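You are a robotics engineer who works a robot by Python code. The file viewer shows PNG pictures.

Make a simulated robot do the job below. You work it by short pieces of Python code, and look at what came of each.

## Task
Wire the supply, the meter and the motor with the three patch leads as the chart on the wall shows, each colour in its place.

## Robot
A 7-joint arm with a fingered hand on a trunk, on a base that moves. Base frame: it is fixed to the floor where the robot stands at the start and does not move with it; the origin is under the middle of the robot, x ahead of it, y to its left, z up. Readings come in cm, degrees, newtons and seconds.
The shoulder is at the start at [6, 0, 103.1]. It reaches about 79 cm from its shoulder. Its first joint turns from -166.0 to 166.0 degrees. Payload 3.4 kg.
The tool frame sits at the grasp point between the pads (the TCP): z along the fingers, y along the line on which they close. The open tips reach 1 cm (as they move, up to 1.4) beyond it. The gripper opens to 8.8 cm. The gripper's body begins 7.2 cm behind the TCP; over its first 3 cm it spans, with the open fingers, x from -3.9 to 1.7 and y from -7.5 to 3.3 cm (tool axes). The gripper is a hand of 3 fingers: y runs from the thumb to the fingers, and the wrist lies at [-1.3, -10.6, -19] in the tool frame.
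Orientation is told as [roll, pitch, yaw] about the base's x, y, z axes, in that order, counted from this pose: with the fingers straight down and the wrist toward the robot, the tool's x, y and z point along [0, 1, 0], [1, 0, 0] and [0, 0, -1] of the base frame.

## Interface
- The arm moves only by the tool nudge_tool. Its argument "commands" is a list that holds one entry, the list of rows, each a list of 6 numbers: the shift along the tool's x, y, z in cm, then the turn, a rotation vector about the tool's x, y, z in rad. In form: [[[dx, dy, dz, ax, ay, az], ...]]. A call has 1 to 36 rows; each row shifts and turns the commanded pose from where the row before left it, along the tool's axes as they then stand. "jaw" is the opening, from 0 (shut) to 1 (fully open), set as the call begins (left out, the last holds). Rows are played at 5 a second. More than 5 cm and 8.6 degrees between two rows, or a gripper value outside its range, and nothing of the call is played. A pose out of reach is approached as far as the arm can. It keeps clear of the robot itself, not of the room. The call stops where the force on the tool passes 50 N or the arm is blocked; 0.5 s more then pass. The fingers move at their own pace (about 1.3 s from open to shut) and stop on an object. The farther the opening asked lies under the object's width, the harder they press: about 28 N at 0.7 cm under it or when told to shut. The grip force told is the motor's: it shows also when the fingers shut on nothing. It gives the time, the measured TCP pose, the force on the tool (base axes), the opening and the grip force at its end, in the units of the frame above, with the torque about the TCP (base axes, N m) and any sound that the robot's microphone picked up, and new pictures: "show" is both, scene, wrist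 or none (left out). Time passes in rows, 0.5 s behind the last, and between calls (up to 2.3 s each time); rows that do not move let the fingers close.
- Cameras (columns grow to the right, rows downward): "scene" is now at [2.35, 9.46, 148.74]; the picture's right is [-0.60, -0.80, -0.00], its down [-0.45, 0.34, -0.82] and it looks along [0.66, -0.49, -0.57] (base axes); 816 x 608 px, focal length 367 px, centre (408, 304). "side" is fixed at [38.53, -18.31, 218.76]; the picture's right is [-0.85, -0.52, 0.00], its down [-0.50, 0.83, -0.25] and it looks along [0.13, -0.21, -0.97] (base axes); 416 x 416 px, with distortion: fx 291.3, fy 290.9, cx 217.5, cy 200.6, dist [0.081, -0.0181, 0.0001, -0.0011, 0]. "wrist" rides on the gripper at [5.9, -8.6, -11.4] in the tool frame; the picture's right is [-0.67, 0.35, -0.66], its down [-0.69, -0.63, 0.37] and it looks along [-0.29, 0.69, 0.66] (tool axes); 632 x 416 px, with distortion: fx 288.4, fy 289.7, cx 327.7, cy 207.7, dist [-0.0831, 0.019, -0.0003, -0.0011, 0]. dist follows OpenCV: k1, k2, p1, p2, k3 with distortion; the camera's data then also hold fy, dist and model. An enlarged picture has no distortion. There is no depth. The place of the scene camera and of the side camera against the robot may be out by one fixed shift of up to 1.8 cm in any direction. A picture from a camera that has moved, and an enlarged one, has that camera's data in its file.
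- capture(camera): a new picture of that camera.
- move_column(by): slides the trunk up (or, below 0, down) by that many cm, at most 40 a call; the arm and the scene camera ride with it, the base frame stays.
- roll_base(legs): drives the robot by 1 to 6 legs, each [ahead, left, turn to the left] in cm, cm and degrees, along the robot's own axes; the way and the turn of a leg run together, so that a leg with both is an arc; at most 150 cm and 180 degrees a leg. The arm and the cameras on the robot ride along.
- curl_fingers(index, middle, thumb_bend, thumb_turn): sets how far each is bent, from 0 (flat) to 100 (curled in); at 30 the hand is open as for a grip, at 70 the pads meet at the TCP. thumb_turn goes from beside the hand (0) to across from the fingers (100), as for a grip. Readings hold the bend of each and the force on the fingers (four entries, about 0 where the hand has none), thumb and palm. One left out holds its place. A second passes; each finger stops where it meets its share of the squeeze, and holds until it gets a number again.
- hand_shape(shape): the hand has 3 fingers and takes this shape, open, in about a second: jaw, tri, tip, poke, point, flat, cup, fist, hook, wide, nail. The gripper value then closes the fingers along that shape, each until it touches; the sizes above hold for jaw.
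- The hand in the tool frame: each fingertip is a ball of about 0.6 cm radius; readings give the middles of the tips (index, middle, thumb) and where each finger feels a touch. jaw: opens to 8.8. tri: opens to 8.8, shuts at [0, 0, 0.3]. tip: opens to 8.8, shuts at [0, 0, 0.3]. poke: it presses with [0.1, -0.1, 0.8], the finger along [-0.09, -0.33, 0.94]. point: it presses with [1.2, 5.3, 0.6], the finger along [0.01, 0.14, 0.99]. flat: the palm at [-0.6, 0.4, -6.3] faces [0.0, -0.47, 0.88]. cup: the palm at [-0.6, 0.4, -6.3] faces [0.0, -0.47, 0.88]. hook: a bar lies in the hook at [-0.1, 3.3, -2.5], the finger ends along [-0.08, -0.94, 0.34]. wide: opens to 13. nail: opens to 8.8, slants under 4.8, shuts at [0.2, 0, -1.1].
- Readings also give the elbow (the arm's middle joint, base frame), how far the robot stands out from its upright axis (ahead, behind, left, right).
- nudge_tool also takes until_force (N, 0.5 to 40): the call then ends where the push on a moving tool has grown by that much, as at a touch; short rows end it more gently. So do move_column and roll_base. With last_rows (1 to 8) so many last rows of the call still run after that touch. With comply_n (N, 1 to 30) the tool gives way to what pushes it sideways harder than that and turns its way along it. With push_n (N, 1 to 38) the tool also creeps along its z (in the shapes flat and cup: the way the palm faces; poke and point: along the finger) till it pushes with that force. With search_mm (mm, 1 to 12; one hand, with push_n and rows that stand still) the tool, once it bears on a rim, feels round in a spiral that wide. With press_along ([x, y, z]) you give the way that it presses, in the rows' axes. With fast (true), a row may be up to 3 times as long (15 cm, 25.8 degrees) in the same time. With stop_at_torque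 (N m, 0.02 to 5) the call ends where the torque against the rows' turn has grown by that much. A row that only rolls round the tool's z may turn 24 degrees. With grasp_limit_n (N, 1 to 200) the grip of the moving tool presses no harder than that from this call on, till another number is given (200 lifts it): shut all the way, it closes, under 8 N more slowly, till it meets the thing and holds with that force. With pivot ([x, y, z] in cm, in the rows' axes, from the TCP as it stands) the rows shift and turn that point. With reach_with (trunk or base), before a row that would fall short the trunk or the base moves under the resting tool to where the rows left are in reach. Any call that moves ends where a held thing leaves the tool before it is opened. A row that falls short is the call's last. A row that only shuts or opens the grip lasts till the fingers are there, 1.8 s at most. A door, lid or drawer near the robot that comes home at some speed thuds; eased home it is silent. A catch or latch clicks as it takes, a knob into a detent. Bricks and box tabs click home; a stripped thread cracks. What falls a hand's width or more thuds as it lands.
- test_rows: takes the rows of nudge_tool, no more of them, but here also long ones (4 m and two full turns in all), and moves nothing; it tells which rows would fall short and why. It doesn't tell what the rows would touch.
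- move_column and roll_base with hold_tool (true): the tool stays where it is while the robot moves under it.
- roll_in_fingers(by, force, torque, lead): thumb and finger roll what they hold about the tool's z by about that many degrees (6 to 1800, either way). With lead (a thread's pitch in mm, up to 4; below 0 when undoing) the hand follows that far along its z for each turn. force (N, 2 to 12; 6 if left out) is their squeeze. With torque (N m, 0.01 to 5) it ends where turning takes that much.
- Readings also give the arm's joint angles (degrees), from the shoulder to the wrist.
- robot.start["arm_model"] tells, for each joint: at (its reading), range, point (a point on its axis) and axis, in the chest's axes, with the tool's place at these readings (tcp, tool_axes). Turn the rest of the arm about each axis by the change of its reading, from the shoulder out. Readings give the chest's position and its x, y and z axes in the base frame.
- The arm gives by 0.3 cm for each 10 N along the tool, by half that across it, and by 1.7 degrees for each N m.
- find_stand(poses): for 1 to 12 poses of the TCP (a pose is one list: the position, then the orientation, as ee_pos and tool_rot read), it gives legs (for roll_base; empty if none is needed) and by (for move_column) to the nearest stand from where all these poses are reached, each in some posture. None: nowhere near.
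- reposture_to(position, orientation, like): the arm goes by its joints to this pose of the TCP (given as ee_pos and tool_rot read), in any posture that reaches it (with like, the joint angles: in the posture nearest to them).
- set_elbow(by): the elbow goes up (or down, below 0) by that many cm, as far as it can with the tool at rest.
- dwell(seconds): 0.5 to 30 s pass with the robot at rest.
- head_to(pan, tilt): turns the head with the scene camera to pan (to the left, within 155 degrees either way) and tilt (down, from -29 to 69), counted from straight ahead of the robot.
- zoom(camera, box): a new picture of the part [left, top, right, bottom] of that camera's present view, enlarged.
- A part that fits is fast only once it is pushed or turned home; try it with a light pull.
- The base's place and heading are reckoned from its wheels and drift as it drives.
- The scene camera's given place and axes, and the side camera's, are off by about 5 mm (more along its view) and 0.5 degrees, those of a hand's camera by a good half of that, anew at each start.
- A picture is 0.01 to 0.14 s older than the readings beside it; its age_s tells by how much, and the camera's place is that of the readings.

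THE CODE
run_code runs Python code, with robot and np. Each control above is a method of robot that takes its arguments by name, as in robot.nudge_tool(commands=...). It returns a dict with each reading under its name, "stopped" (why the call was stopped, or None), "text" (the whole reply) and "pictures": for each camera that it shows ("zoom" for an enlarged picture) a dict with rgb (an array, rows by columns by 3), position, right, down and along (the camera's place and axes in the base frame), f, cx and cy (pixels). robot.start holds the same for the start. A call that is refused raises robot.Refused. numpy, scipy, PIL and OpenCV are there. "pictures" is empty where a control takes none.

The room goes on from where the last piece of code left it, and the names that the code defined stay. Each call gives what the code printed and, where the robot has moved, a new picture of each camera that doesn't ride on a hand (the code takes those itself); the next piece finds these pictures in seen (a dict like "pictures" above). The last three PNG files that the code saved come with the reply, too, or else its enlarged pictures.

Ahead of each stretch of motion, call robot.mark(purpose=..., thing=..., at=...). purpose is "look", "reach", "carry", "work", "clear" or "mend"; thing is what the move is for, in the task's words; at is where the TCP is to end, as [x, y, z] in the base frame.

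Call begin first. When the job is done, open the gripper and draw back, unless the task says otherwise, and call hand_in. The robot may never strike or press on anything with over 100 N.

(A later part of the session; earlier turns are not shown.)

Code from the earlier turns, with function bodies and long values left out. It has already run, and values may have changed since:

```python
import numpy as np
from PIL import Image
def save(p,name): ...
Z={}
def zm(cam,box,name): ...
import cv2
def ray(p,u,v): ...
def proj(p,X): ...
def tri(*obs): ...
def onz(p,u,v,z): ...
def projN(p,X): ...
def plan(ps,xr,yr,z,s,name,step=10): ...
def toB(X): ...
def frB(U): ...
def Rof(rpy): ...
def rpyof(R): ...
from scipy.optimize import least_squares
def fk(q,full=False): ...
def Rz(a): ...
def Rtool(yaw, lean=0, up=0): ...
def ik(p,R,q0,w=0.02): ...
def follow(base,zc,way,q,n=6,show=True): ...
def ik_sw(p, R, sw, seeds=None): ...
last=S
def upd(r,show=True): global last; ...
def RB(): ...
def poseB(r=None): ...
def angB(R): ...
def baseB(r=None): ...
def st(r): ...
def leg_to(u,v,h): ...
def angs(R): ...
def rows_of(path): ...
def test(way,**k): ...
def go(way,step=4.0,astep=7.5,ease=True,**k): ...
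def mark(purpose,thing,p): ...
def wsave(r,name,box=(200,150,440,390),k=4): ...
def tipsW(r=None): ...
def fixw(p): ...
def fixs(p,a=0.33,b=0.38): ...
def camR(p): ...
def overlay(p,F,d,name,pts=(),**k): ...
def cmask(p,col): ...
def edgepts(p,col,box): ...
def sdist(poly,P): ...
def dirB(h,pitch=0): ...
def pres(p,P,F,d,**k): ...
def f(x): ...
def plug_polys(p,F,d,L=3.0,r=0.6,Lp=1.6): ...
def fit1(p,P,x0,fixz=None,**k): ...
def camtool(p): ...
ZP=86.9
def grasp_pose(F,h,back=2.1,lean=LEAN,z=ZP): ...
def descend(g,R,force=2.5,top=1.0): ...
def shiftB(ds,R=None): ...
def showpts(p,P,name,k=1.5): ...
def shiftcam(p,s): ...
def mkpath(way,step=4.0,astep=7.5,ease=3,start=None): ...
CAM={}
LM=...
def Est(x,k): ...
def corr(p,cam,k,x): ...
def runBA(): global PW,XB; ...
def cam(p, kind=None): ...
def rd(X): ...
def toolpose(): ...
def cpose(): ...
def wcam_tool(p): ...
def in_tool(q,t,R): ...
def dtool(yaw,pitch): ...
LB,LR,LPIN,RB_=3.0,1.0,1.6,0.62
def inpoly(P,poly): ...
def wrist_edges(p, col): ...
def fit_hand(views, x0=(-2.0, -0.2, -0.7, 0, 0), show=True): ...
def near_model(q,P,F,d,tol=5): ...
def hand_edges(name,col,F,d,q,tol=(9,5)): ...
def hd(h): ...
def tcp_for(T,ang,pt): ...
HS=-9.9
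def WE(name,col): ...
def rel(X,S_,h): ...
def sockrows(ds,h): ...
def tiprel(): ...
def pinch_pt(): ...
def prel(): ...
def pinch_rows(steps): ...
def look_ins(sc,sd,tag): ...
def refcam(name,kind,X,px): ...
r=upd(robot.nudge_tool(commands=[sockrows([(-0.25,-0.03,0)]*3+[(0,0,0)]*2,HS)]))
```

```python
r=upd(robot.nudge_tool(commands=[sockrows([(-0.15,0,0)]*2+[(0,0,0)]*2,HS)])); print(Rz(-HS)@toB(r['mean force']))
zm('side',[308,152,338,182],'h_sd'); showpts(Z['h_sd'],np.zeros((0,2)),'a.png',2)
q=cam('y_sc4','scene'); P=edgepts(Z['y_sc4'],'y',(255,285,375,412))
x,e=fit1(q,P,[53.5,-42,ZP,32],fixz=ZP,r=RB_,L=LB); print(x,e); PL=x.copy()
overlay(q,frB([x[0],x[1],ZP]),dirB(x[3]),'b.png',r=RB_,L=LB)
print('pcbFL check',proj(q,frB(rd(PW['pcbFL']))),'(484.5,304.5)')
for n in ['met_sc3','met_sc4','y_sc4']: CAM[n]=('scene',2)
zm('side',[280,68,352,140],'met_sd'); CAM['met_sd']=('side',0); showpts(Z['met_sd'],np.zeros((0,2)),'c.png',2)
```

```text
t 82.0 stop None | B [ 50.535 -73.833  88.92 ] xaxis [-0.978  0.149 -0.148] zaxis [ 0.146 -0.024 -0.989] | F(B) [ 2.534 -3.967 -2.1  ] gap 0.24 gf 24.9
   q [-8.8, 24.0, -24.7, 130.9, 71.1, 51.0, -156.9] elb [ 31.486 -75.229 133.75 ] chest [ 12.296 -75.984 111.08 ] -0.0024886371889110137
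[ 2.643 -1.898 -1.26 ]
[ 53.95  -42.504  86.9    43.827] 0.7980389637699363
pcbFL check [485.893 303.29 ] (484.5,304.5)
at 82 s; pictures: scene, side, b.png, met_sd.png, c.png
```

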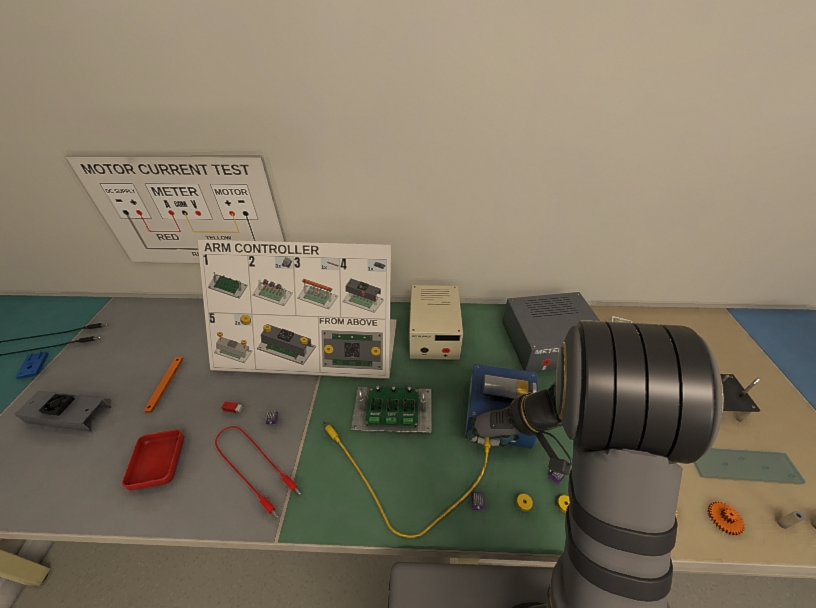

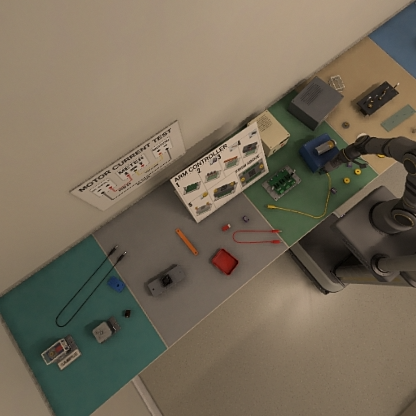

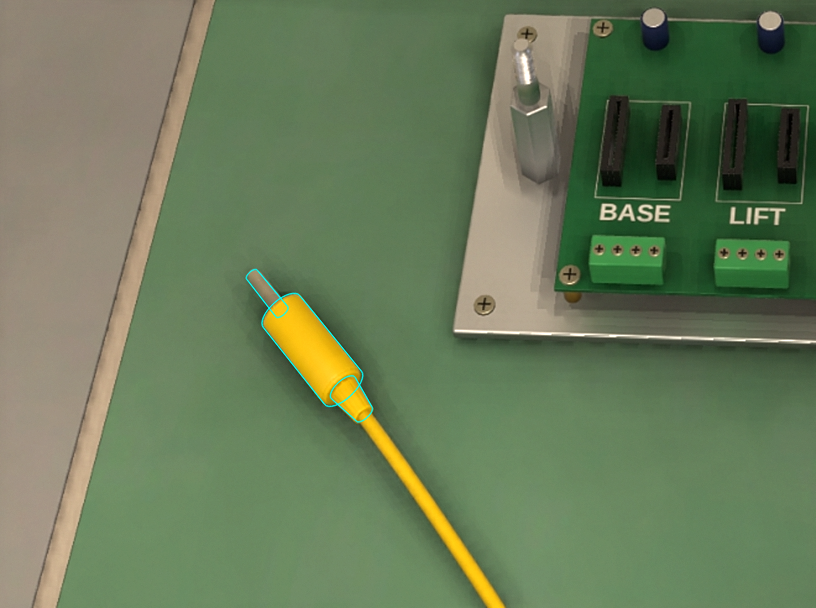

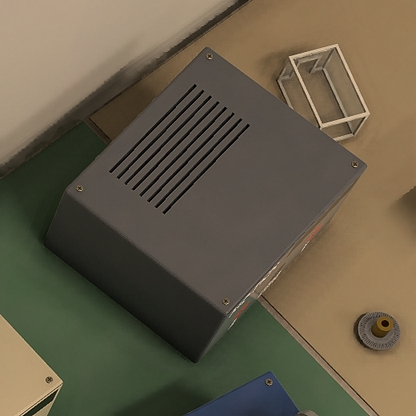

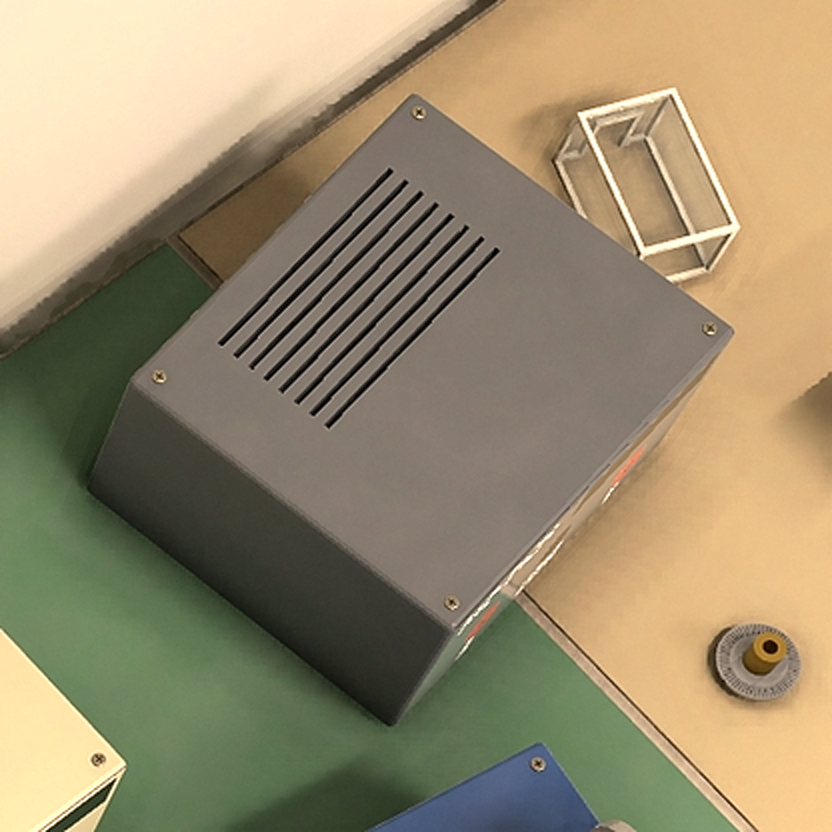

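```python
LM['metBL']+= [('met_sc3',101,89.5),('met_sd',79.5,188.3)]
LM['metBR']=[('met_sc3',498.5,53),('met_sd',209.3,56.2)]
LM['metFR']=[('met_sc3',688,319.5),('met_sd',354.7,164.3)]
LM['metFL']=[('met_sc4',325,370),('met_sd',225.7,301.3),('dev_sc',635,181),('dev_sd',293,29)]
LM['metA']=[('met_sc4',422,503),('dev_sc',665,260)]
LM['metV']=[('met_sc3',563.5,436.5),('dev_sc',794,216)]
LM['motBR']=[('met_sd',268.8,382),('mot_sd3',185,57),('dev_sd',325,90)]
LM['supFR'].append(('met_sd',48.8,379.7))
LM['pcbFL'].append(('y_sc4',484.5,304.5))
LM['standoffL']=[('y_sc4',522,46),('dev_sd',85,331),('sup_sc3',93,427),('dev_sc',116,480)]
runBA()
q=follow((12.2,-76),111,[(cpose()[0],angs(cpose()[1])),((49.5,-73,93),(83,7,0)),((47,-60,98),(105,7,0)),((52,-44.5,93),(133.8,8,0)),((52.4,-44,85.8),(133.8,8,0))],np.array(last['joint angles']))
```

```text
supFL [ 72.473 -58.542  96.739] [ 1.6  7.2 12.6 15.7]
supFR [ 72.259 -68.376  96.995] [ 1.1  4.5 13.7 19.1  5.4]
sup- [ 71.611 -61.165  90.962] [ 1.2  7.3 11.7 15.6]
sup+ [ 71.601 -66.13   91.06 ] [ 1.1  6.5 11.8 14.3]
motBL [ 63.6   -71.773  95.528] [ 0.7  4.2 14.7 20.5  5.5]
motFL [ 52.965 -70.552  95.157] [4.2 6.2 9.9 9.2]
mot+ [ 51.431 -73.216  90.596] [ 6.1 19.3]
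mot- [ 50.523 -78.002  90.88 ] [ 5.8 18.4]
metBL [ 83.805 -82.227  96.362] [ 0.7 11.  13.4  7.5]
red1tip [ 40.124 -38.731  89.066] [ 7.   1.5 13.2]
red2tip [ 36.45  -36.214  88.427] [ 0.5  3.3 17.7  2.7]
y2tip [79.704 -8.492 88.541] [6.2 3.5 5.4 3.4]
y1tip [84.236 -7.627 88.542] [4.8 3.1 6.5 1.3 2. ]
b1tip [80.594 22.109 87.731] [6.4 3.1]
b2tip [75.825 20.84  87.896] [6.1 2.9]
orange [69.842 -2.697 87.826] [ 2.8  9.1  3.8  4.4 12.7]
pcbFL [ 53.98  -47.406  87.624] [ 1.3  1.4  9.8  7.3 19.9]
pcbFR [ 52.989 -60.861  88.904] [0.9 1.1 1.7]
pcbBR [ 62.177 -62.028  88.041] [ 6.1 15.7  3.8]
metBR [ 86.046 -98.925  96.456] [12.8  6.6]
metFR [  71.167 -101.036   96.664] [14.   6.4]
metFL [ 68.634 -84.219  96.419] [27.3  4.3  3.2  4.5]
metA [ 69.206 -89.105  90.977] [0.7 0.6]
metV [ 70.639 -98.814  91.159] [0.5 0.5]
motBR [ 42.489  -3.805 218.76 ] [1.2 0.6 1.2]
standoffL [ 58.431 -48.572  93.105] [13.8  9.  11.2  5.6]
fin_sc [1.006 3.714]
fin_sc [0.155 3.427]
fin_sd [ 1.039 -6.086]
w1zz [-3.005 -4.457]
w1zz [-3.469 -5.13 ]
w0 [-0.768 -2.652]
w0 [ 0.459 -1.948]
shift [0. 0. 0.] scene [0. 0. 0. 0. 0. 0.] side [0. 0. 0. 0. 0. 0.] wrist [0. 0. 0. 0. 0. 0.] odo [0. 0. 0. 0. 0. 0.]
[ 50.549 -73.78   88.872] [81.383  8.469 -0.038] err 0.00 q [  -9.   24.  -25.  131.   71.   51. -157.] elb [ 32. -75. 134.] wr [ 47. -84. 108.]
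[ 49.5 -73.   93. ] [83.  7.  0.] err 0.00 q [ -12.   15.  -27.  132.   61.   53. -146.] elb [ 28. -76. 135.] wr [ 47. -83. 112.]
[ 47. -60.  98.] [105.   7.   0.] err 0.00 q [ -26.    7.  -17.  128.   51.   55. -132.] elb [ 25. -74. 136.] wr [ 49. -71. 117.]
[ 52.  -44.5  93. ] [133.8   8.    0. ] err 0.00 q [ -35.   41.   -7.   88.   48.   65. -133.] elb [ 35. -65. 128.] wr [ 58. -53. 112.]
[ 52.4 -44.   85.8] [133.8   8.    0. ] err 0.00 q [ -34.   52.   -5.   84.   51.   59. -139.] elb [ 37. -64. 125.] wr [ 59. -53. 105.]
at 82 s; pictures: none, as the robot has not moved
```

```python
del LM['motBR']; runBA()
for k in ['metA','metV','metFL','metFR','metBL','metBR','standoffL','mot+','mot-','sup+','sup-']: print(k,rd(PW[k]))
```

```text
supFL [ 73.029 -59.093  95.647] [0.4 1.2 0.5 0.3]
supFR [ 73.042 -69.3    95.633] [0.6 0.3 0.4 0.4 0.6]
sup- [ 72.141 -61.722  89.792] [0.2 1.  0.3 0.3]
sup+ [ 72.126 -66.714  89.812] [0.5 0.1 0.3 0.3]
motBL [ 64.312 -72.741  94.063] [0.3 0.7 0.3 0.5 0.5]
motFL [ 53.297 -70.826  94.071] [0.2 2.2 0.3 0.6]
mot+ [ 51.979 -73.77   89.554] [0.8 0.2]
mot- [ 51.091 -78.663  89.621] [0.2 0.1]
metBL [ 84.577 -83.178  94.865] [0.6 0.4 0.2 0.4]
red1tip [ 40.845 -39.961  86.89 ] [0.5 0.5 0.4]
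red2tip [ 37.021 -36.958  86.91 ] [0.5 0.5 0.4 1.2]
y2tip [80.936 -9.056 86.905] [0.4 0.5 0.4 0.4]
y1tip [85.678 -8.177 86.905] [0.3 0.3 0.5 0.8 0.7]
b1tip [81.726 21.886 86.888] [0.4 0.5]
b2tip [77.03  20.643 86.901] [0.1 0.2]
orange [70.246 -2.888 86.978] [1.1 0.8 0.7 1.3 0.9]
pcbFL [ 54.173 -47.648  86.799] [0.3 0.2 0.4 1.  0.1]
pcbFR [ 54.065 -62.407  86.822] [0.3 0.4 0.5]
pcbBR [ 62.742 -62.451  86.952] [0.4 0.2 0.2]
metBR [  87.198 -100.138   94.881] [0. 0.]
metFR [  72.228 -102.435   94.833] [0.  0.1]
metFL [ 69.64  -85.475  94.829] [0.2 0.2 0.2 1.1]
metA [ 69.208 -89.139  89.877] [0. 0.]
metV [ 70.722 -98.992  89.871] [0.1 0.2]
standoffL [ 58.58  -48.678  92.641] [0.3 1.9 0.1 0.5]
fin_sc [ 0.05  -0.217]
fin_sc [0.013 0.126]
fin_sd [1.086 0.018]
w1zz [0.001 0.497]
w1zz [-0.564 -0.287]
w0 [ 0.267 -0.849]
w0 [ 1.301 -0.74 ]
shift [-0.087 -0.716 -0.155] scene [ 0.01   0.067 -0.228 -0.153 -0.33   0.481] side [ 0.059 -0.135  0.073  0.205 -0.185  0.088] wrist [-0.108 -0.14  -0.02   0.105  0.022 -0.006] odo [-0.04   0.025  0.004 -0.024  0.433 -0.023]
metA [ 69.386 -89.514  89.877]
metV [ 70.904 -99.367  89.871]
metFL [ 69.816 -85.85   94.829]
metFR [  72.411 -102.809   94.833]
metBL [ 84.752 -83.547  94.865]
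metBR [  87.38  -100.506   94.881]
standoffL [ 58.742 -49.057  92.641]
mot+ [ 52.151 -74.152  89.554]
mot- [ 51.265 -79.046  89.621]
sup+ [ 72.295 -67.088  89.812]
sup- [ 72.308 -62.096  89.792]
at 82 s; pictures: none, as the robot has not moved
```

```python
def release_rows(way,step=3.5,ease=3,hold=2):
    return [[0.]*6]*hold+rows_of(mkpath(way,step=step,ease=ease))
p,R=cpose(); a=angs(R)
g,Rg=grasp_pose(PL[:2],PL[3],back=2.2,lean=8); print(g)
mark('clear','yellow lead, first plug',p+[-1,0.3,4])
r=upd(robot.nudge_tool(commands=[[[0.]*6]*2+shiftB([(-0.1,0,0.8),(-0.4,0.1,1.6)],R)],jaw=0.27,grasp_limit_n=5))
mark('reach','yellow lead, second plug',g)
r=go([((48.8,-70,96),(90,7,0)),((48.5,-57,98),(110,7,0)),(g+[-0.3,-0.6,7],(PL[3]+88,8,0)),(g+[0,0,3.2],(PL[3]+90,8,0))],step=3.5,ease=(2,3),show='wrist'); wsave(r,'w21')
zm('wrist',[235,185,415,335],'w21zz'); zm('scene',[450,400,550,475],'mot_sc5')
q=cam('w21zz','wrist'); overlay(q,frB([PL[0],PL[1],ZP]),dirB(PL[3]),'a.png',r=RB_,L=LB)
zm('scene',[510,310,610,385],'met_sc5')
```

```text
[ 52.575 -43.823  85.881]
t 85.0 stop None | B [ 49.807 -73.623  91.36 ] xaxis [-0.978  0.146 -0.15 ] zaxis [ 0.147 -0.026 -0.989] | F(B) [-0.702  0.167 -0.8  ] gap 2.5 gf 0.0
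   q [-10.0, 18.1, -26.3, 132.7, 66.0, 51.4, -152.1] elb [ 29.11  -75.895 134.89 ] chest [ 12.232 -75.954 111.08 ] 0.0028849689324204064
t 88.0 stop None | B [ 52.748 -43.757  88.92 ] xaxis [-0.716 -0.684 -0.137] zaxis [ 0.098  0.096 -0.991] | F(B) [ 0.271  0.42  -0.4  ] gap 2.5 gf 0.0
   q [-33.3, 48.3, -4.5, 83.1, 48.3, 61.8, -135.1] elb [ 36.777 -64.454 125.95 ] chest [ 12.364 -76.023 111.07 ] 0.0028849689324204064
   rows 13 target [ 52.575 -43.823  89.081] ang [133.701   7.9     0.1  ]
at 88 s; pictures: scene, side, mot_sc5.png, a.png, met_sc5.png
```

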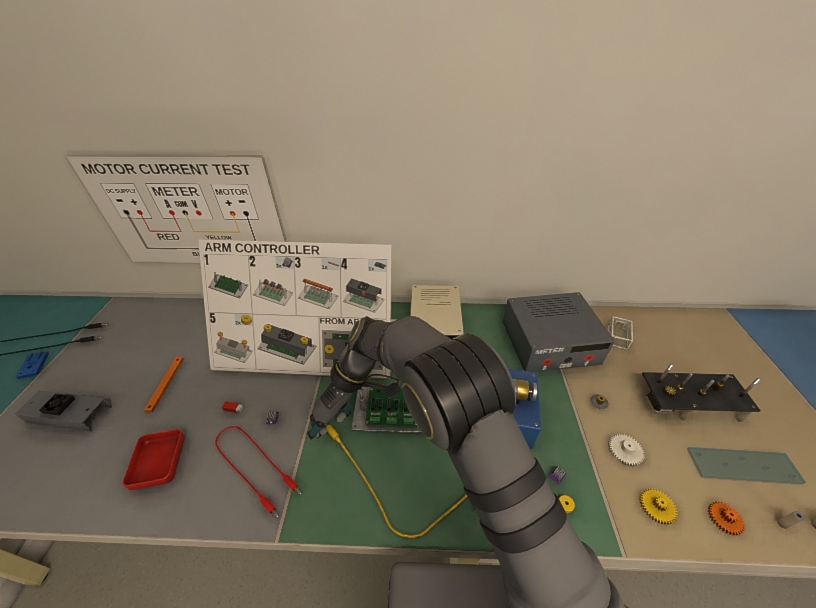

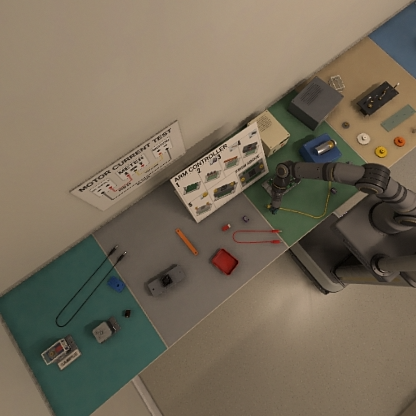

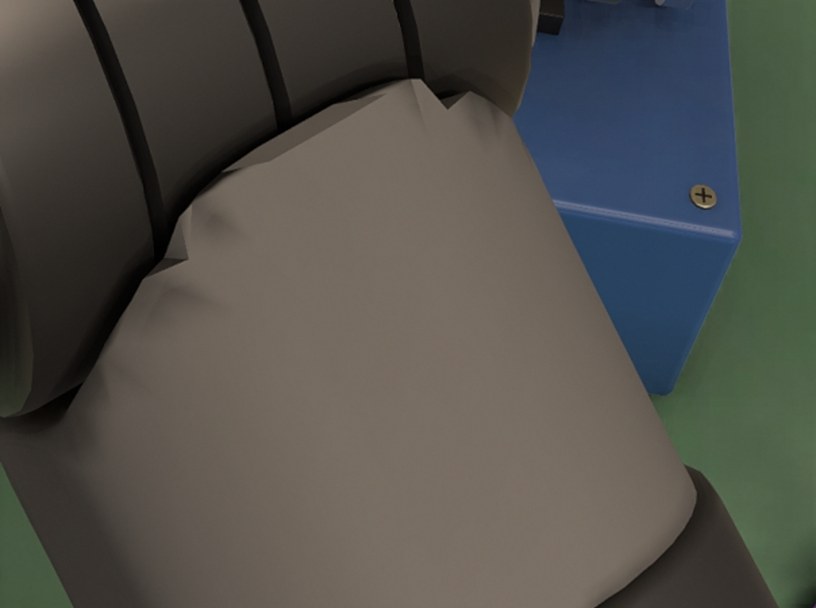

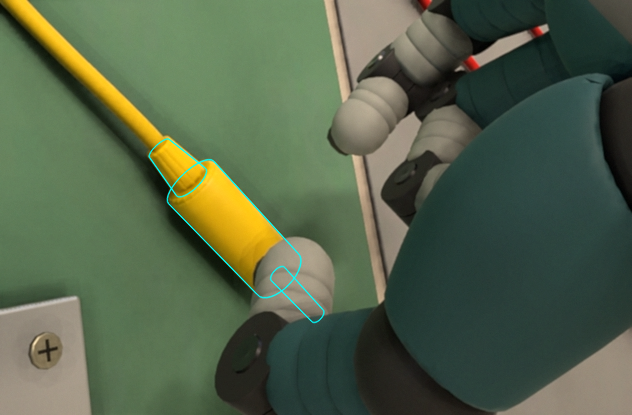

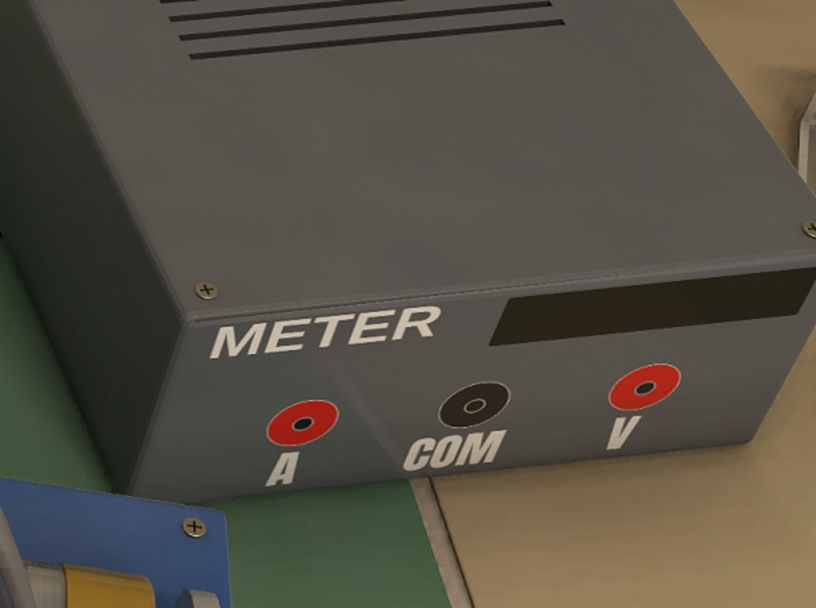

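```python
def pick(g,Rg,tag,thing):
    r=descend(g,Rg); print(cpose()[0],r['finger forces'],r.get('touch'))
    assert r['stopped'] and abs(cpose()[0][2]-85.78)<0.3
    r=upd(robot.nudge_tool(commands=[[[0]*6]*3],jaw=0.0,grasp_limit_n=5,push_n=3)); print(r['finger forces'],r['fingertips'],r.get('touch'))
    zm('wrist',[285,222,365,302],tag+'a')
    return r
r=pick(g,Rg,'w22','yellow lead')
```

```text
t 90.7 stop stopped in row 9: the force on the tool changed by as much as was asked; the commanded pose now lies on the row's line, as far along as the tool got | B [ 52.581 -43.68   85.85 ] xaxis [-0.717 -0.683 -0.137] zaxis [ 0.098  0.096 -0.991] | F(B) [-0.642  0.295  1.   ] gap 2.4 gf 0.0
   q [-32.5, 52.2, -3.2, 82.8, 49.2, 58.8, -137.5] elb [ 37.623 -64.12  124.45 ] chest [ 12.345 -76.03  111.05 ] 0.0028849689324204064
[ 52.586 -43.722  85.809] [1.5, 0.0, 0.0, 0.0, 0.0, 0.1] [[0.53, 1.45, -0.4], None, None]
t 92.8 stop None | B [ 52.629 -43.609  85.85 ] xaxis [-0.717 -0.683 -0.137] zaxis [ 0.098  0.096 -0.991] | F(B) [0.764 0.816 3.5  ] gap 0.87 gf 5.1
   q [-32.4, 52.3, -3.1, 82.8, 49.2, 58.7, -137.6] elb [ 37.623 -64.12  124.45 ] chest [ 12.339 -76.042 111.05 ] 0.0028849689324204064
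[5.8, 0.1, 0.1, 0.1, 4.9, 0.1] [[0.29, 0.78, -1.08], [-0.7, -0.23, -4.69], [0.18, -1.27, -1.19]] [[0.35, 0.6, -0.89], None, [0.28, -0.84, -0.98]]
at 93 s; pictures: scene, side, w22a.png
```

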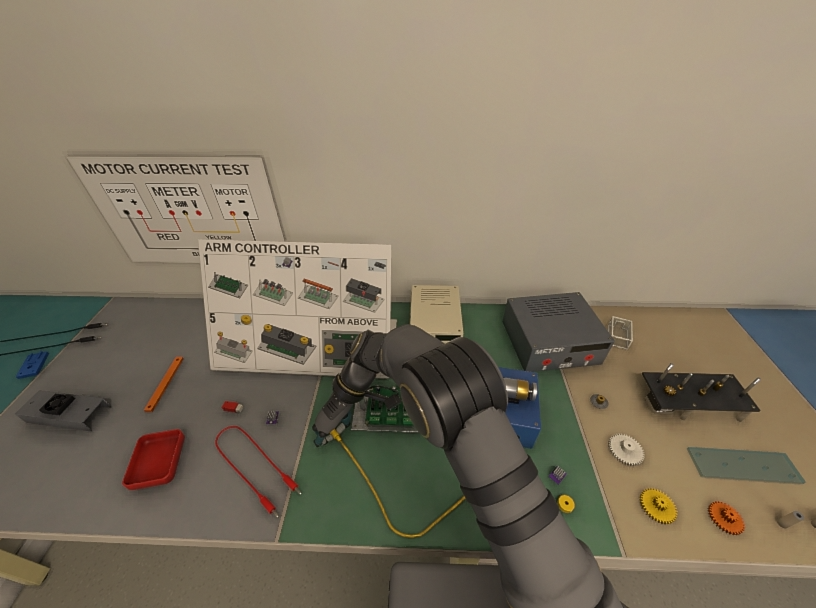

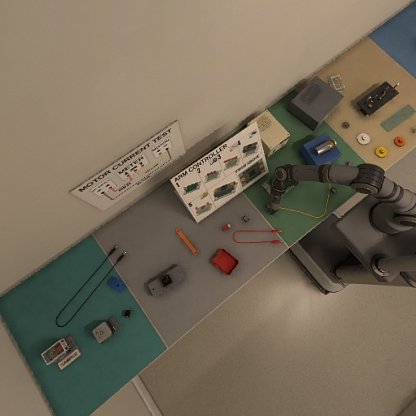

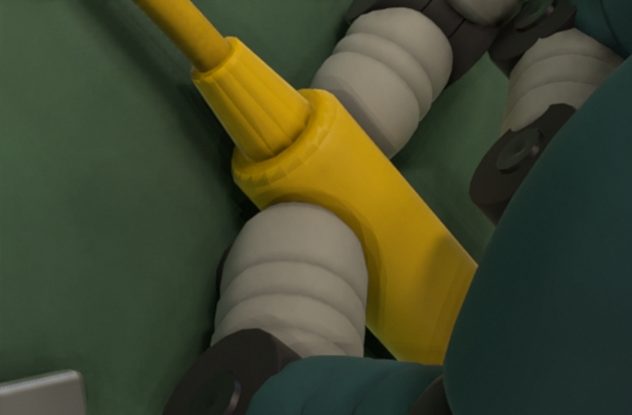

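```python
CAM['met_sc5']=('scene',2); CAM['mot_sc5']=('scene',2)
LM['metA'].append(('met_sc5',302.5,423.5)); LM['metV'].append(('met_sc5',644.5,387.5)); LM['metFL'].append(('met_sc5',206,290))
LM['metCOM']=[('met_sc5',474.5,405.5),('dev_sc',730.5,238)]
import io,contextlib
with contextlib.redirect_stdout(io.StringIO()): runBA()
for k in ['metA','metCOM','metV']: print(k,rd(PW[k]))
WY=[((51.5,-45.5,96),(130,8,0)),((47.5,-55,113),(112,6,0)),((46.5,-74,121),(92,5,0)),((49,-92,115),(82,5,-5)),((55,-99.5,104),(88,5,-14)),((61,-97.5,96),(96,5,-20))]
q=follow((12.3,-76),111,[(cpose()[0],angs(cpose()[1]))]+WY+[((65.5,-95,89),(98.7,0,-20)),((68,-94.6,89),(98.7,5,-20))],np.array(last['joint angles']))
test(WY,step=3.2)
```

```text
metA [ 69.37  -89.508  89.885]
metCOM [ 70.131 -94.443  89.866]
metV [ 70.885 -99.357  89.883]
[ 52.627 -43.695  85.749] [133.605   7.924   0.131] err 0.00 q [ -32.   52.   -3.   83.   49.   59. -138.] elb [ 38. -64. 124.] wr [ 59. -52. 105.]
[ 51.5 -45.5  96. ] [130.   8.   0.] err 0.00 q [ -33.   34.   -6.   93.   47.   64. -130.] elb [ 33. -67. 131.] wr [ 57. -55. 115.]
[ 47.5 -55.  113. ] [112.   6.   0.] err 0.00 q [ -31.   -0.  -12.  106.   39.   75. -106.] elb [ 22. -75. 137.] wr [ 51. -65. 132.]
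[ 46.5 -74.  121. ] [92.  5.  0.] err 0.00 q [ -17.  -13.  -28.  103.   31.   93. -104.] elb [ 16. -78. 137.] wr [ 46. -85. 140.]
[ 49. -92. 115.] [82.  5. -5.] err 0.00 q [   1.   10.  -45.   91.   35.   98. -130.] elb [ 25. -78. 136.] wr [  47. -101.  135.]
[ 55.  -99.5 104. ] [ 88.   5. -14.] err 0.00 q [  11.   35.  -41.   79.   41.   90. -146.] elb [ 35. -81. 131.] wr [  54. -105.  125.]
[ 61.  -97.5  96. ] [ 96.   5. -20.] err 0.00 q [   7.   47.  -37.   74.   42.   79. -148.] elb [ 39. -81. 127.] wr [  61. -101.  117.]
[ 65.5 -95.   89. ] [ 98.7   0.  -20. ] err 0.00 q [   8.   64.  -33.   56.   44.   80. -140.] elb [ 43. -81. 120.] wr [ 67. -98. 110.]
[ 68.  -94.6  89. ] [ 98.7   5.  -20. ] err 0.00 q [  10.   66.  -32.   52.   46.   79. -141.] elb [ 43. -82. 119.] wr [ 68. -98. 110.]
33 rows
every row is in reach
fingertips at the last pose, as now bent (base frame): [[23.2, -111.5, 96.7], [24.0, -111.4, 100.5], [22.9, -113.4, 97.5]]
at 93 s; pictures: scene, side
```

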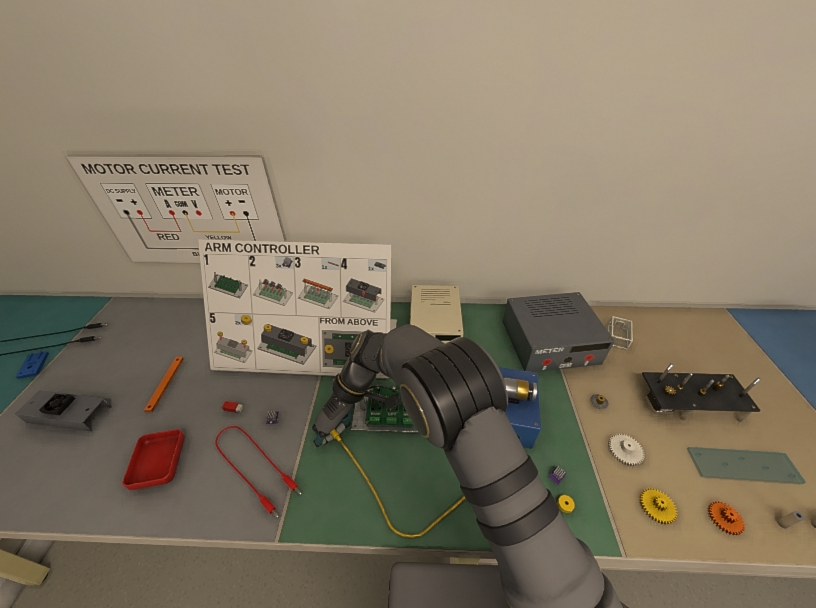

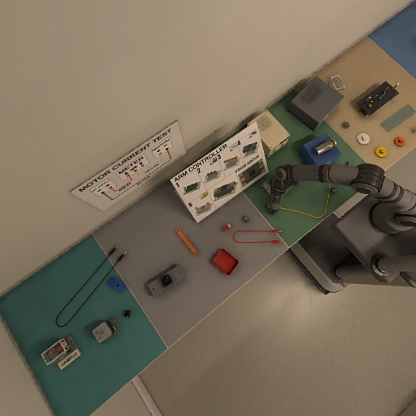

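```python
mark('carry','yellow lead, second plug to meter COM',(65.5,-95,89))
def liftoff(tag,n=20):
    r=upd(robot.nudge_tool(commands=[shiftB([(0,0,0.5),(0,0,0.6)])]),False); print(r['finger forces'],r.get('touch'))
    r=upd(robot.nudge_tool(commands=[shiftB([(0,0,0.3),(0,0,0.4),(0,0,0.5),(0,0,0.6)])],jaw=0.0,grasp_limit_n=n)); print(r['finger forces'],r.get('touch'))
    zm('wrist',[285,222,365,302],tag)
liftoff('w23z3')
```

```text
[4.5, 0.0, 0.1, 0.0, 4.5, 0.0] [[0.33, 0.42, -0.98], None, [0.16, -0.82, -1.09]]
t 94.8 stop None | B [ 52.486 -43.769  88.4  ] xaxis [-0.717 -0.683 -0.137] zaxis [ 0.1    0.095 -0.991] | F(B) [ 0.01  -0.316  0.1  ] gap 0.57 gf 20.1
   q [-32.6, 48.2, -3.3, 84.1, 47.9, 60.6, -135.3] elb [ 36.506 -64.789 125.93 ] chest [ 12.354 -76.026 111.05 ] 0.0028849689324204064
[18.5, 0.0, 0.0, 0.0, 18.3, 0.1] [[0.35, 0.59, -1.05], None, [0.2, -0.78, -1.16]]
at 95 s; pictures: scene, side, w23z3.png
```

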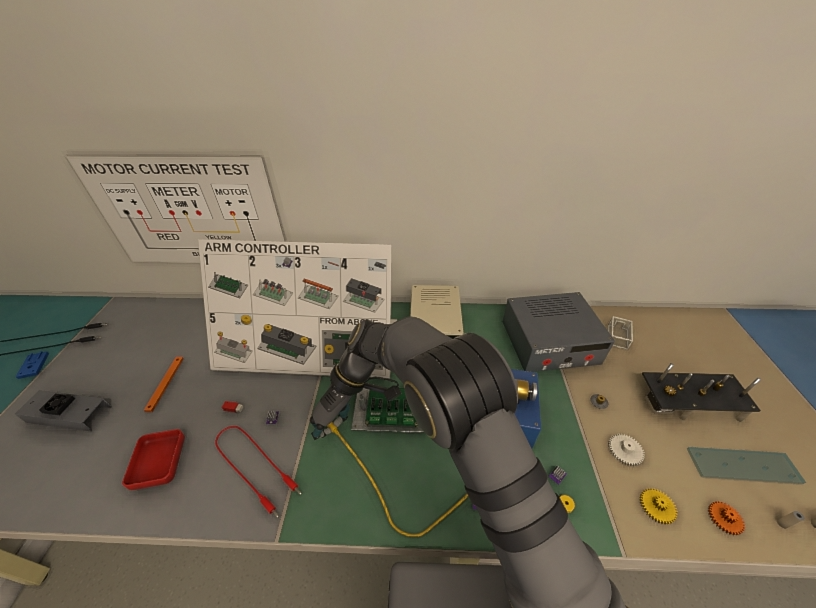

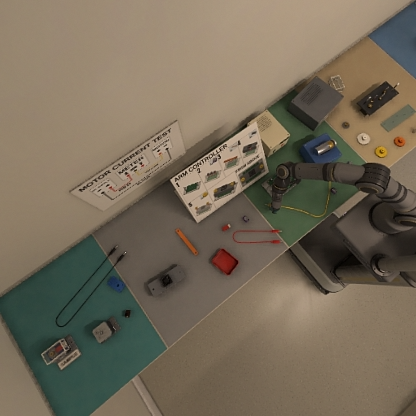

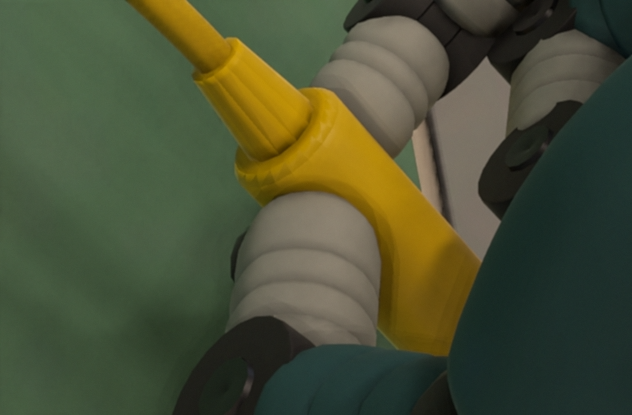

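```python
r=upd(robot.dwell(seconds=2)); print(r['finger forces'],r.get('touch'),r['fingertips'])
zm('wrist',[285,222,365,302],'w24z3')
a=Z['w23z3']['rgb'].astype(float);b=Z['w24z3']['rgb'].astype(float)
Image.fromarray(np.clip(np.dstack([a[...,0],b[...,0],b[...,0]])*1.4,0,255).astype(np.uint8)).save('a.png')
zm('scene',[295,400,375,460],'h_sc')
```

```text
t 96.8 stop None | B [ 52.499 -43.775  88.39 ] xaxis [-0.717 -0.683 -0.137] zaxis [ 0.098  0.096 -0.991] | F(B) [-0.212 -0.292 -1.   ] gap 0.57 gf 20.0
   q [-32.6, 48.3, -3.3, 84.0, 47.8, 60.6, -135.3] elb [ 36.506 -64.789 125.93 ] chest [ 12.354 -76.026 111.05 ] 0.0028849689324204064
[18.4, 0.0, 0.0, 0.1, 18.3, 0.1] [[0.33, 0.48, -1.09], None, [0.21, -0.81, -1.21]] [[0.29, 0.69, -0.98], [-0.68, -0.22, -4.9], [0.14, -1.14, -1.25]]
at 97 s; pictures: scene, side, w24z3.png, a.png, h_sc.png
```

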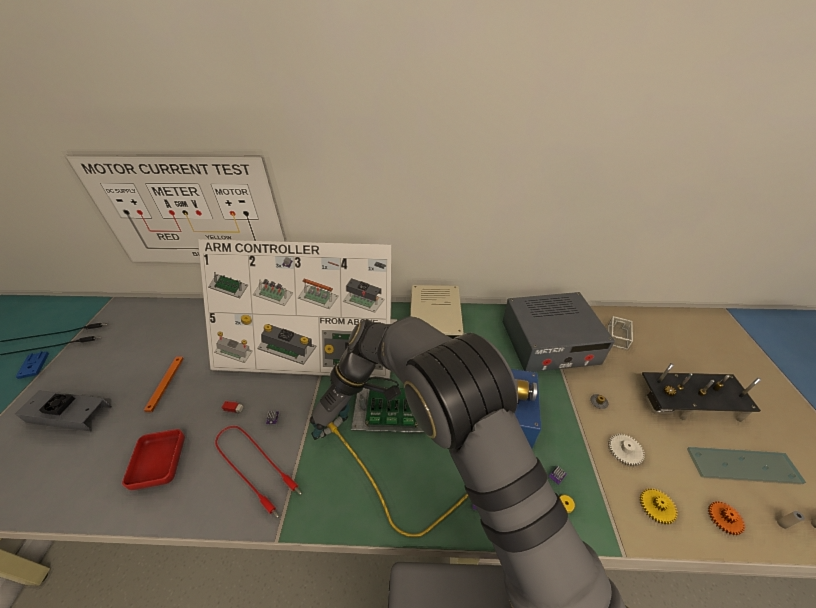

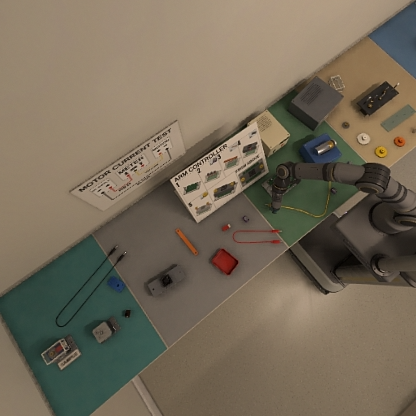

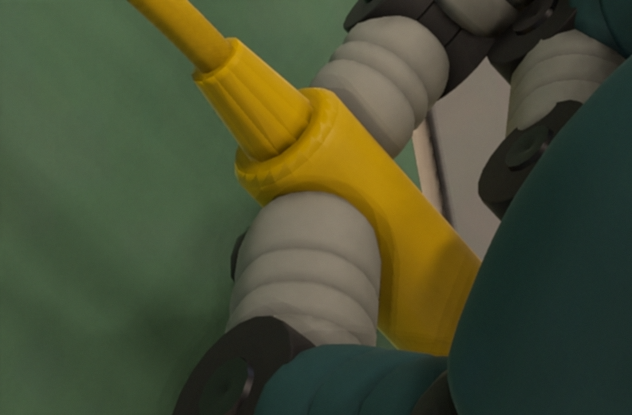

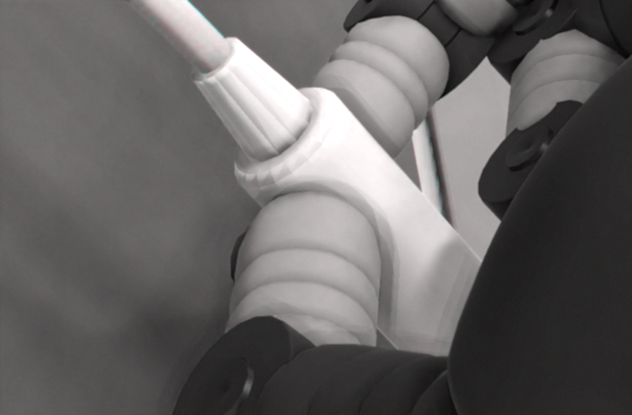

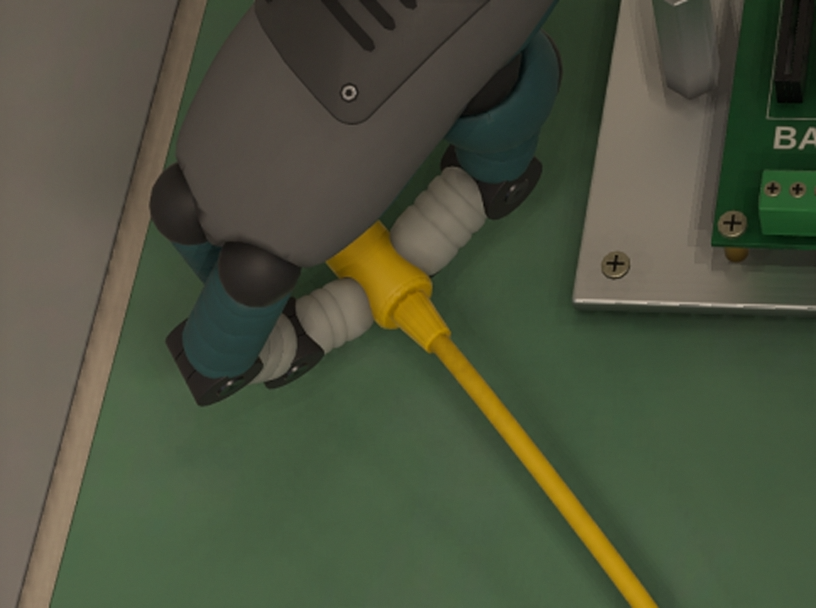

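```python
WY=[((51.5,-45.5,96),(130,8,0)),((47.5,-55,113),(112,7,0)),((46.5,-74,121),(92,7,0)),((49,-92,115),(84,7,-5)),((56,-99.5,103),(90,7,-15))]
r=go(WY,step=3.0,show='wrist'); wsave(r,'w25'); print(r['finger forces'],r.get('touch'))
zm('wrist',[285,222,365,302],'w25z3'); zm('side',[295,105,375,185],'a_sd'); showpts(Z['a_sd'],np.zeros((0,2)),'a.png',2); save(Z['w25'],'b.png'); save(Z['w25z3'],'c.png')
```

```text
t 103.5 stop None | B [ 56.108 -99.504 103.02 ] xaxis [-0.993 -0.03  -0.114] zaxis [ 0.118 -0.255 -0.96 ] | F(B) [ 0.612  0.653 -0.4  ] gap 0.59 gf 20.1
   q [8.7, 38.0, -43.3, 78.8, 43.8, 88.4, -149.0] elb [ 35.621 -81.045 129.89 ] chest [ 12.21  -76.069 111.1  ] 0.0028849689324204064
   rows 31 target [ 56.  -99.5 103. ] ang [ 90.001   6.8   -14.9  ]
[19.3, 0.1, 0.0, 0.0, 19.1, 0.1] [[0.35, 0.44, -1.05], None, [0.28, -0.83, -1.19]]
at 103 s; pictures: scene, side, a.png, b.png, c.png
```

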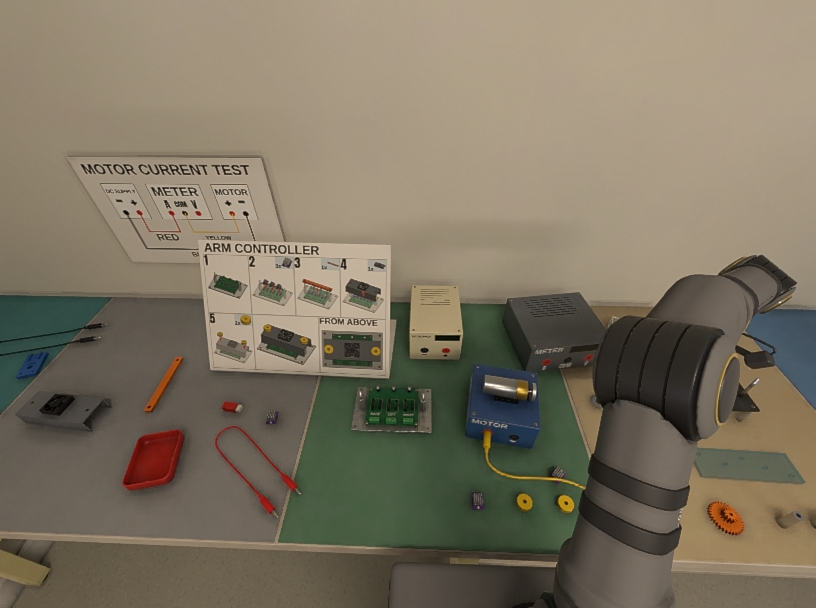

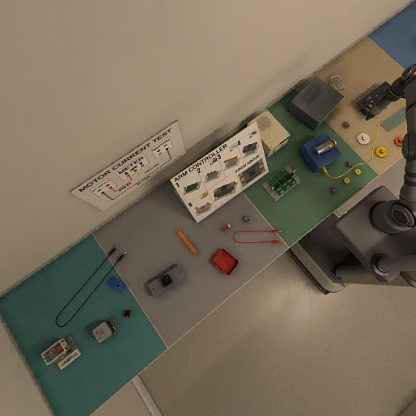

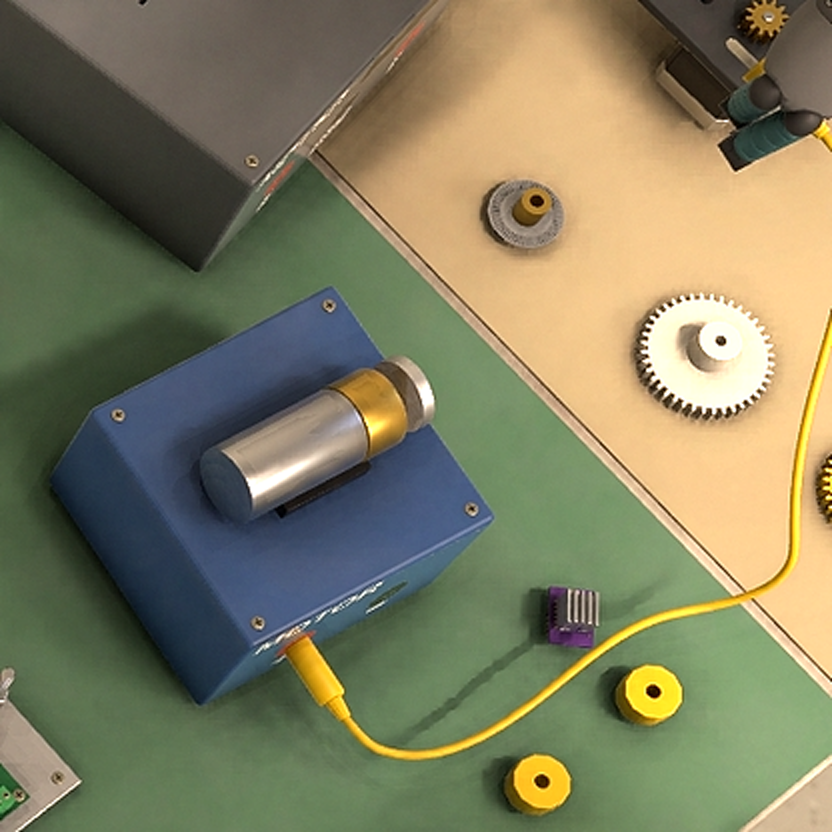

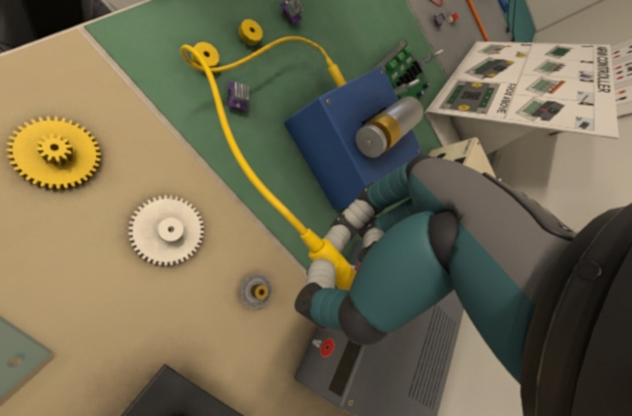

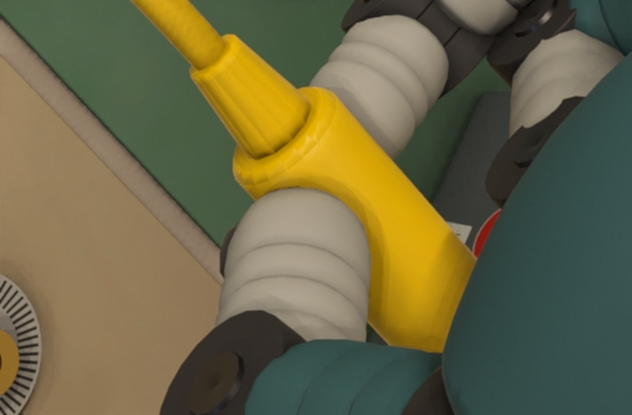

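```python
zm('side',[355,98,385,128],'h_sd'); showpts(Z['h_sd'],np.zeros((0,2)),'a.png',2)
showpts(Z['w25z3'],edgepts(Z['w25z3'],'y',(0,0,632,415)),'b.png',1.5)
```

```text
at 103 s; pictures: h_sd.png, a.png, b.png
```

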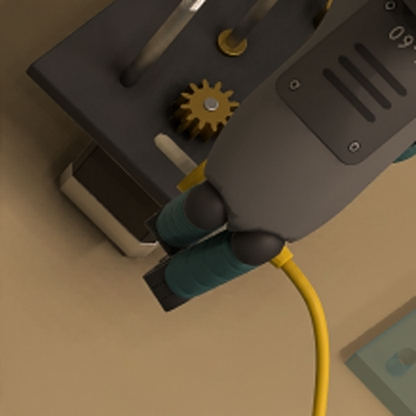

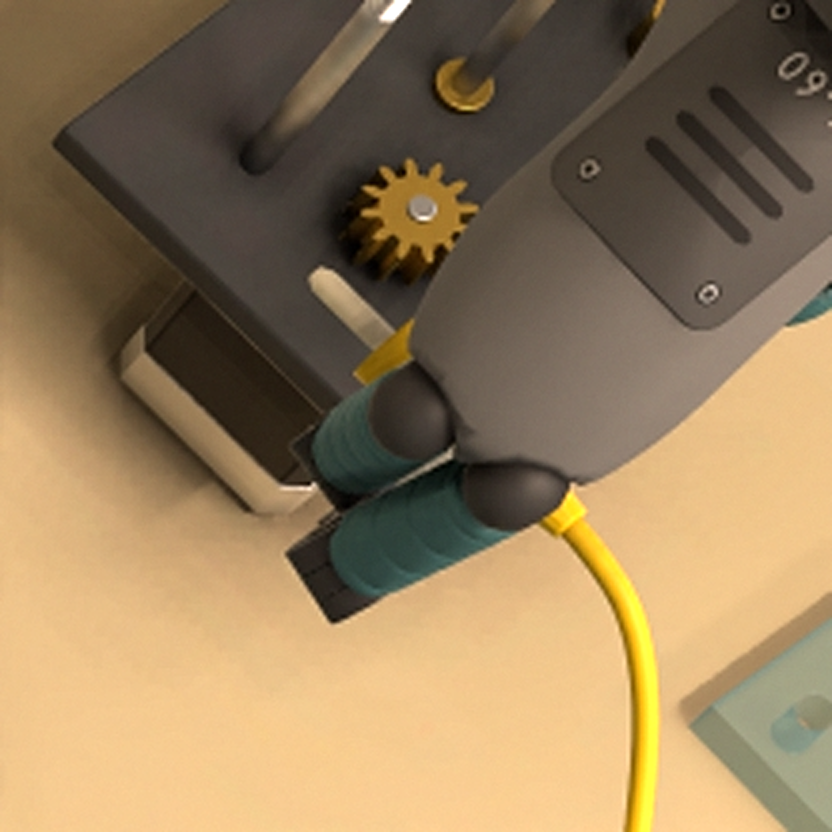

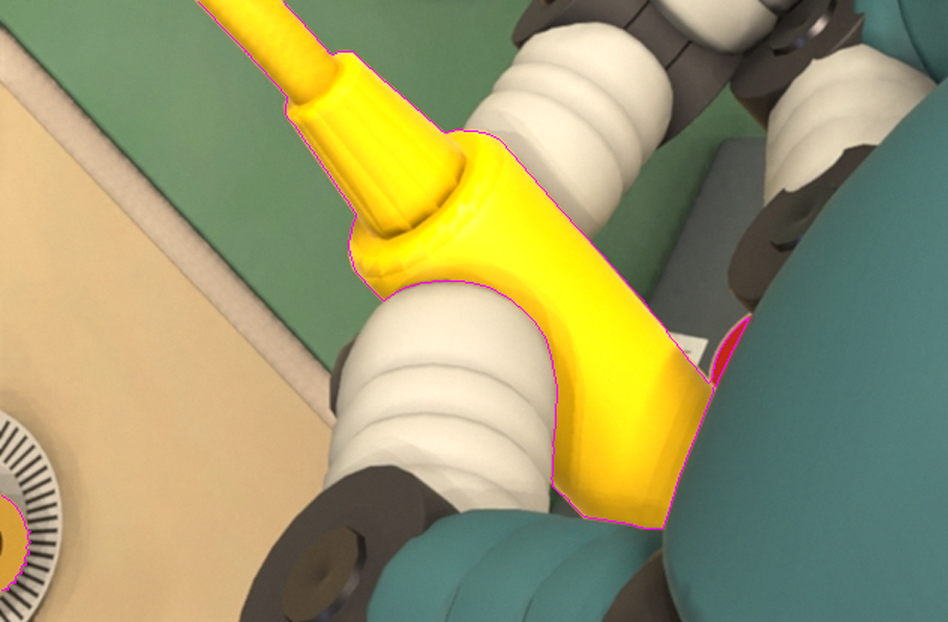

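```python
EX1=[(248,205),(262,182),(300,170),(350,185),(385,235),(385,300),(372,322),(360,322),(240,260)]
EX2=[(392,335),(440,340),(465,255),(470,190),(640,190),(640,415),(392,415)]
def WE(name,col):
    P=edgepts(Z[name],col,(140,25,632,400))
    P=P[~inpoly(P,EX1)&~inpoly(P,EX2)]
    return P
def fit_hand2(views,x0=(-2.0,-0.2,-0.9,0,0),ymid=-0.2,show=True):
    def f(x,vs):
        F=x[:3]; d=dtool(x[3],x[4]); out=[[((F+d*(0.2-F[0])/d[0])[1]-ymid)/0.06]]
        for i,(q,P,K,sg) in enumerate(vs):
            o=x[5+2*i:7+2*i]; Fi=F+o[0]*q['right']+o[1]*q['down']; out.append(o/sg)
            if P is not None and len(P): out.append(pres(q,P,Fi,d,L=LB,r=RB_)/1.5*np.sqrt(12/len(P)))
            for s,u,v in K: out.append((proj(q,Fi+s*d)-[u,v])/1.5)
        return np.concatenate(out)
    x=np.r_[x0,[0.001]*(2*len(views))]; vs=views
    for tol in (None,12,6,4):
        if tol:
            F=x[:3]; d=dtool(x[3],x[4]); vs=[]
            for i,(q,P,K,sg) in enumerate(views):
                o=x[5+2*i:7+2*i]; vs.append((q,None if P is None else near_model(q,P,F+o[0]*q['right']+o[1]*q['down'],d,tol),K,sg))
        s=least_squares(f,x,args=(vs,),loss='soft_l1',f_scale=0.5 if tol is None else 1,x_scale=[1,1,1,10,10]+[1]*(2*len(views))); x=s.x
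    sd=np.sqrt(np.diag(np.linalg.inv(s.jac.T@s.jac)))
    F=x[:3]; d=dtool(x[3],x[4]); print('front',F,'yaw,pitch',x[3:5],'tip',F+LPIN*d,'offs',x[5:],'sd',sd[:5],'cost',s.cost)
    if show:
        ims=[]
        for i,(q,P,K,sg) in enumerate(vs):
            o=x[5+2*i:7+2*i]; im=overlay(q,F+o[0]*q['right']+o[1]*q['down'],d,None,L=LB,r=RB_)
            if P is not None:
                for a in P.astype(int): im[a[1],a[0]]=(255,0,255)
            ims.append(cv2.resize(im,(int(im.shape[1]*416/im.shape[0]),416)))
        Image.fromarray(np.hstack(ims)).save('fit.png')
    return F,d
t,Rt,_=toolpose()
views=[(wcam_tool(Z['w25z3']),WE('w25z3','y'),[],0.03),(in_tool(cam('h_sd','side'),t,Rt),None,[(LPIN,157,135.5),(-LB-LR,286,260.5)],0.15)]
Fh,dh=fit_hand2(views,x0=(-2,-0.2,-0.9,0,-7))
```

```text
front [-1.883 -0.204 -1.011] yaw,pitch [-0.25  -6.249] tip [-3.473 -0.211 -0.837] offs [ 0.     0.001 -0.069  0.063] sd [0.04  0.047 0.064 0.462 0.569] cost 7.131580907310434
at 103 s; pictures: fit.png
```

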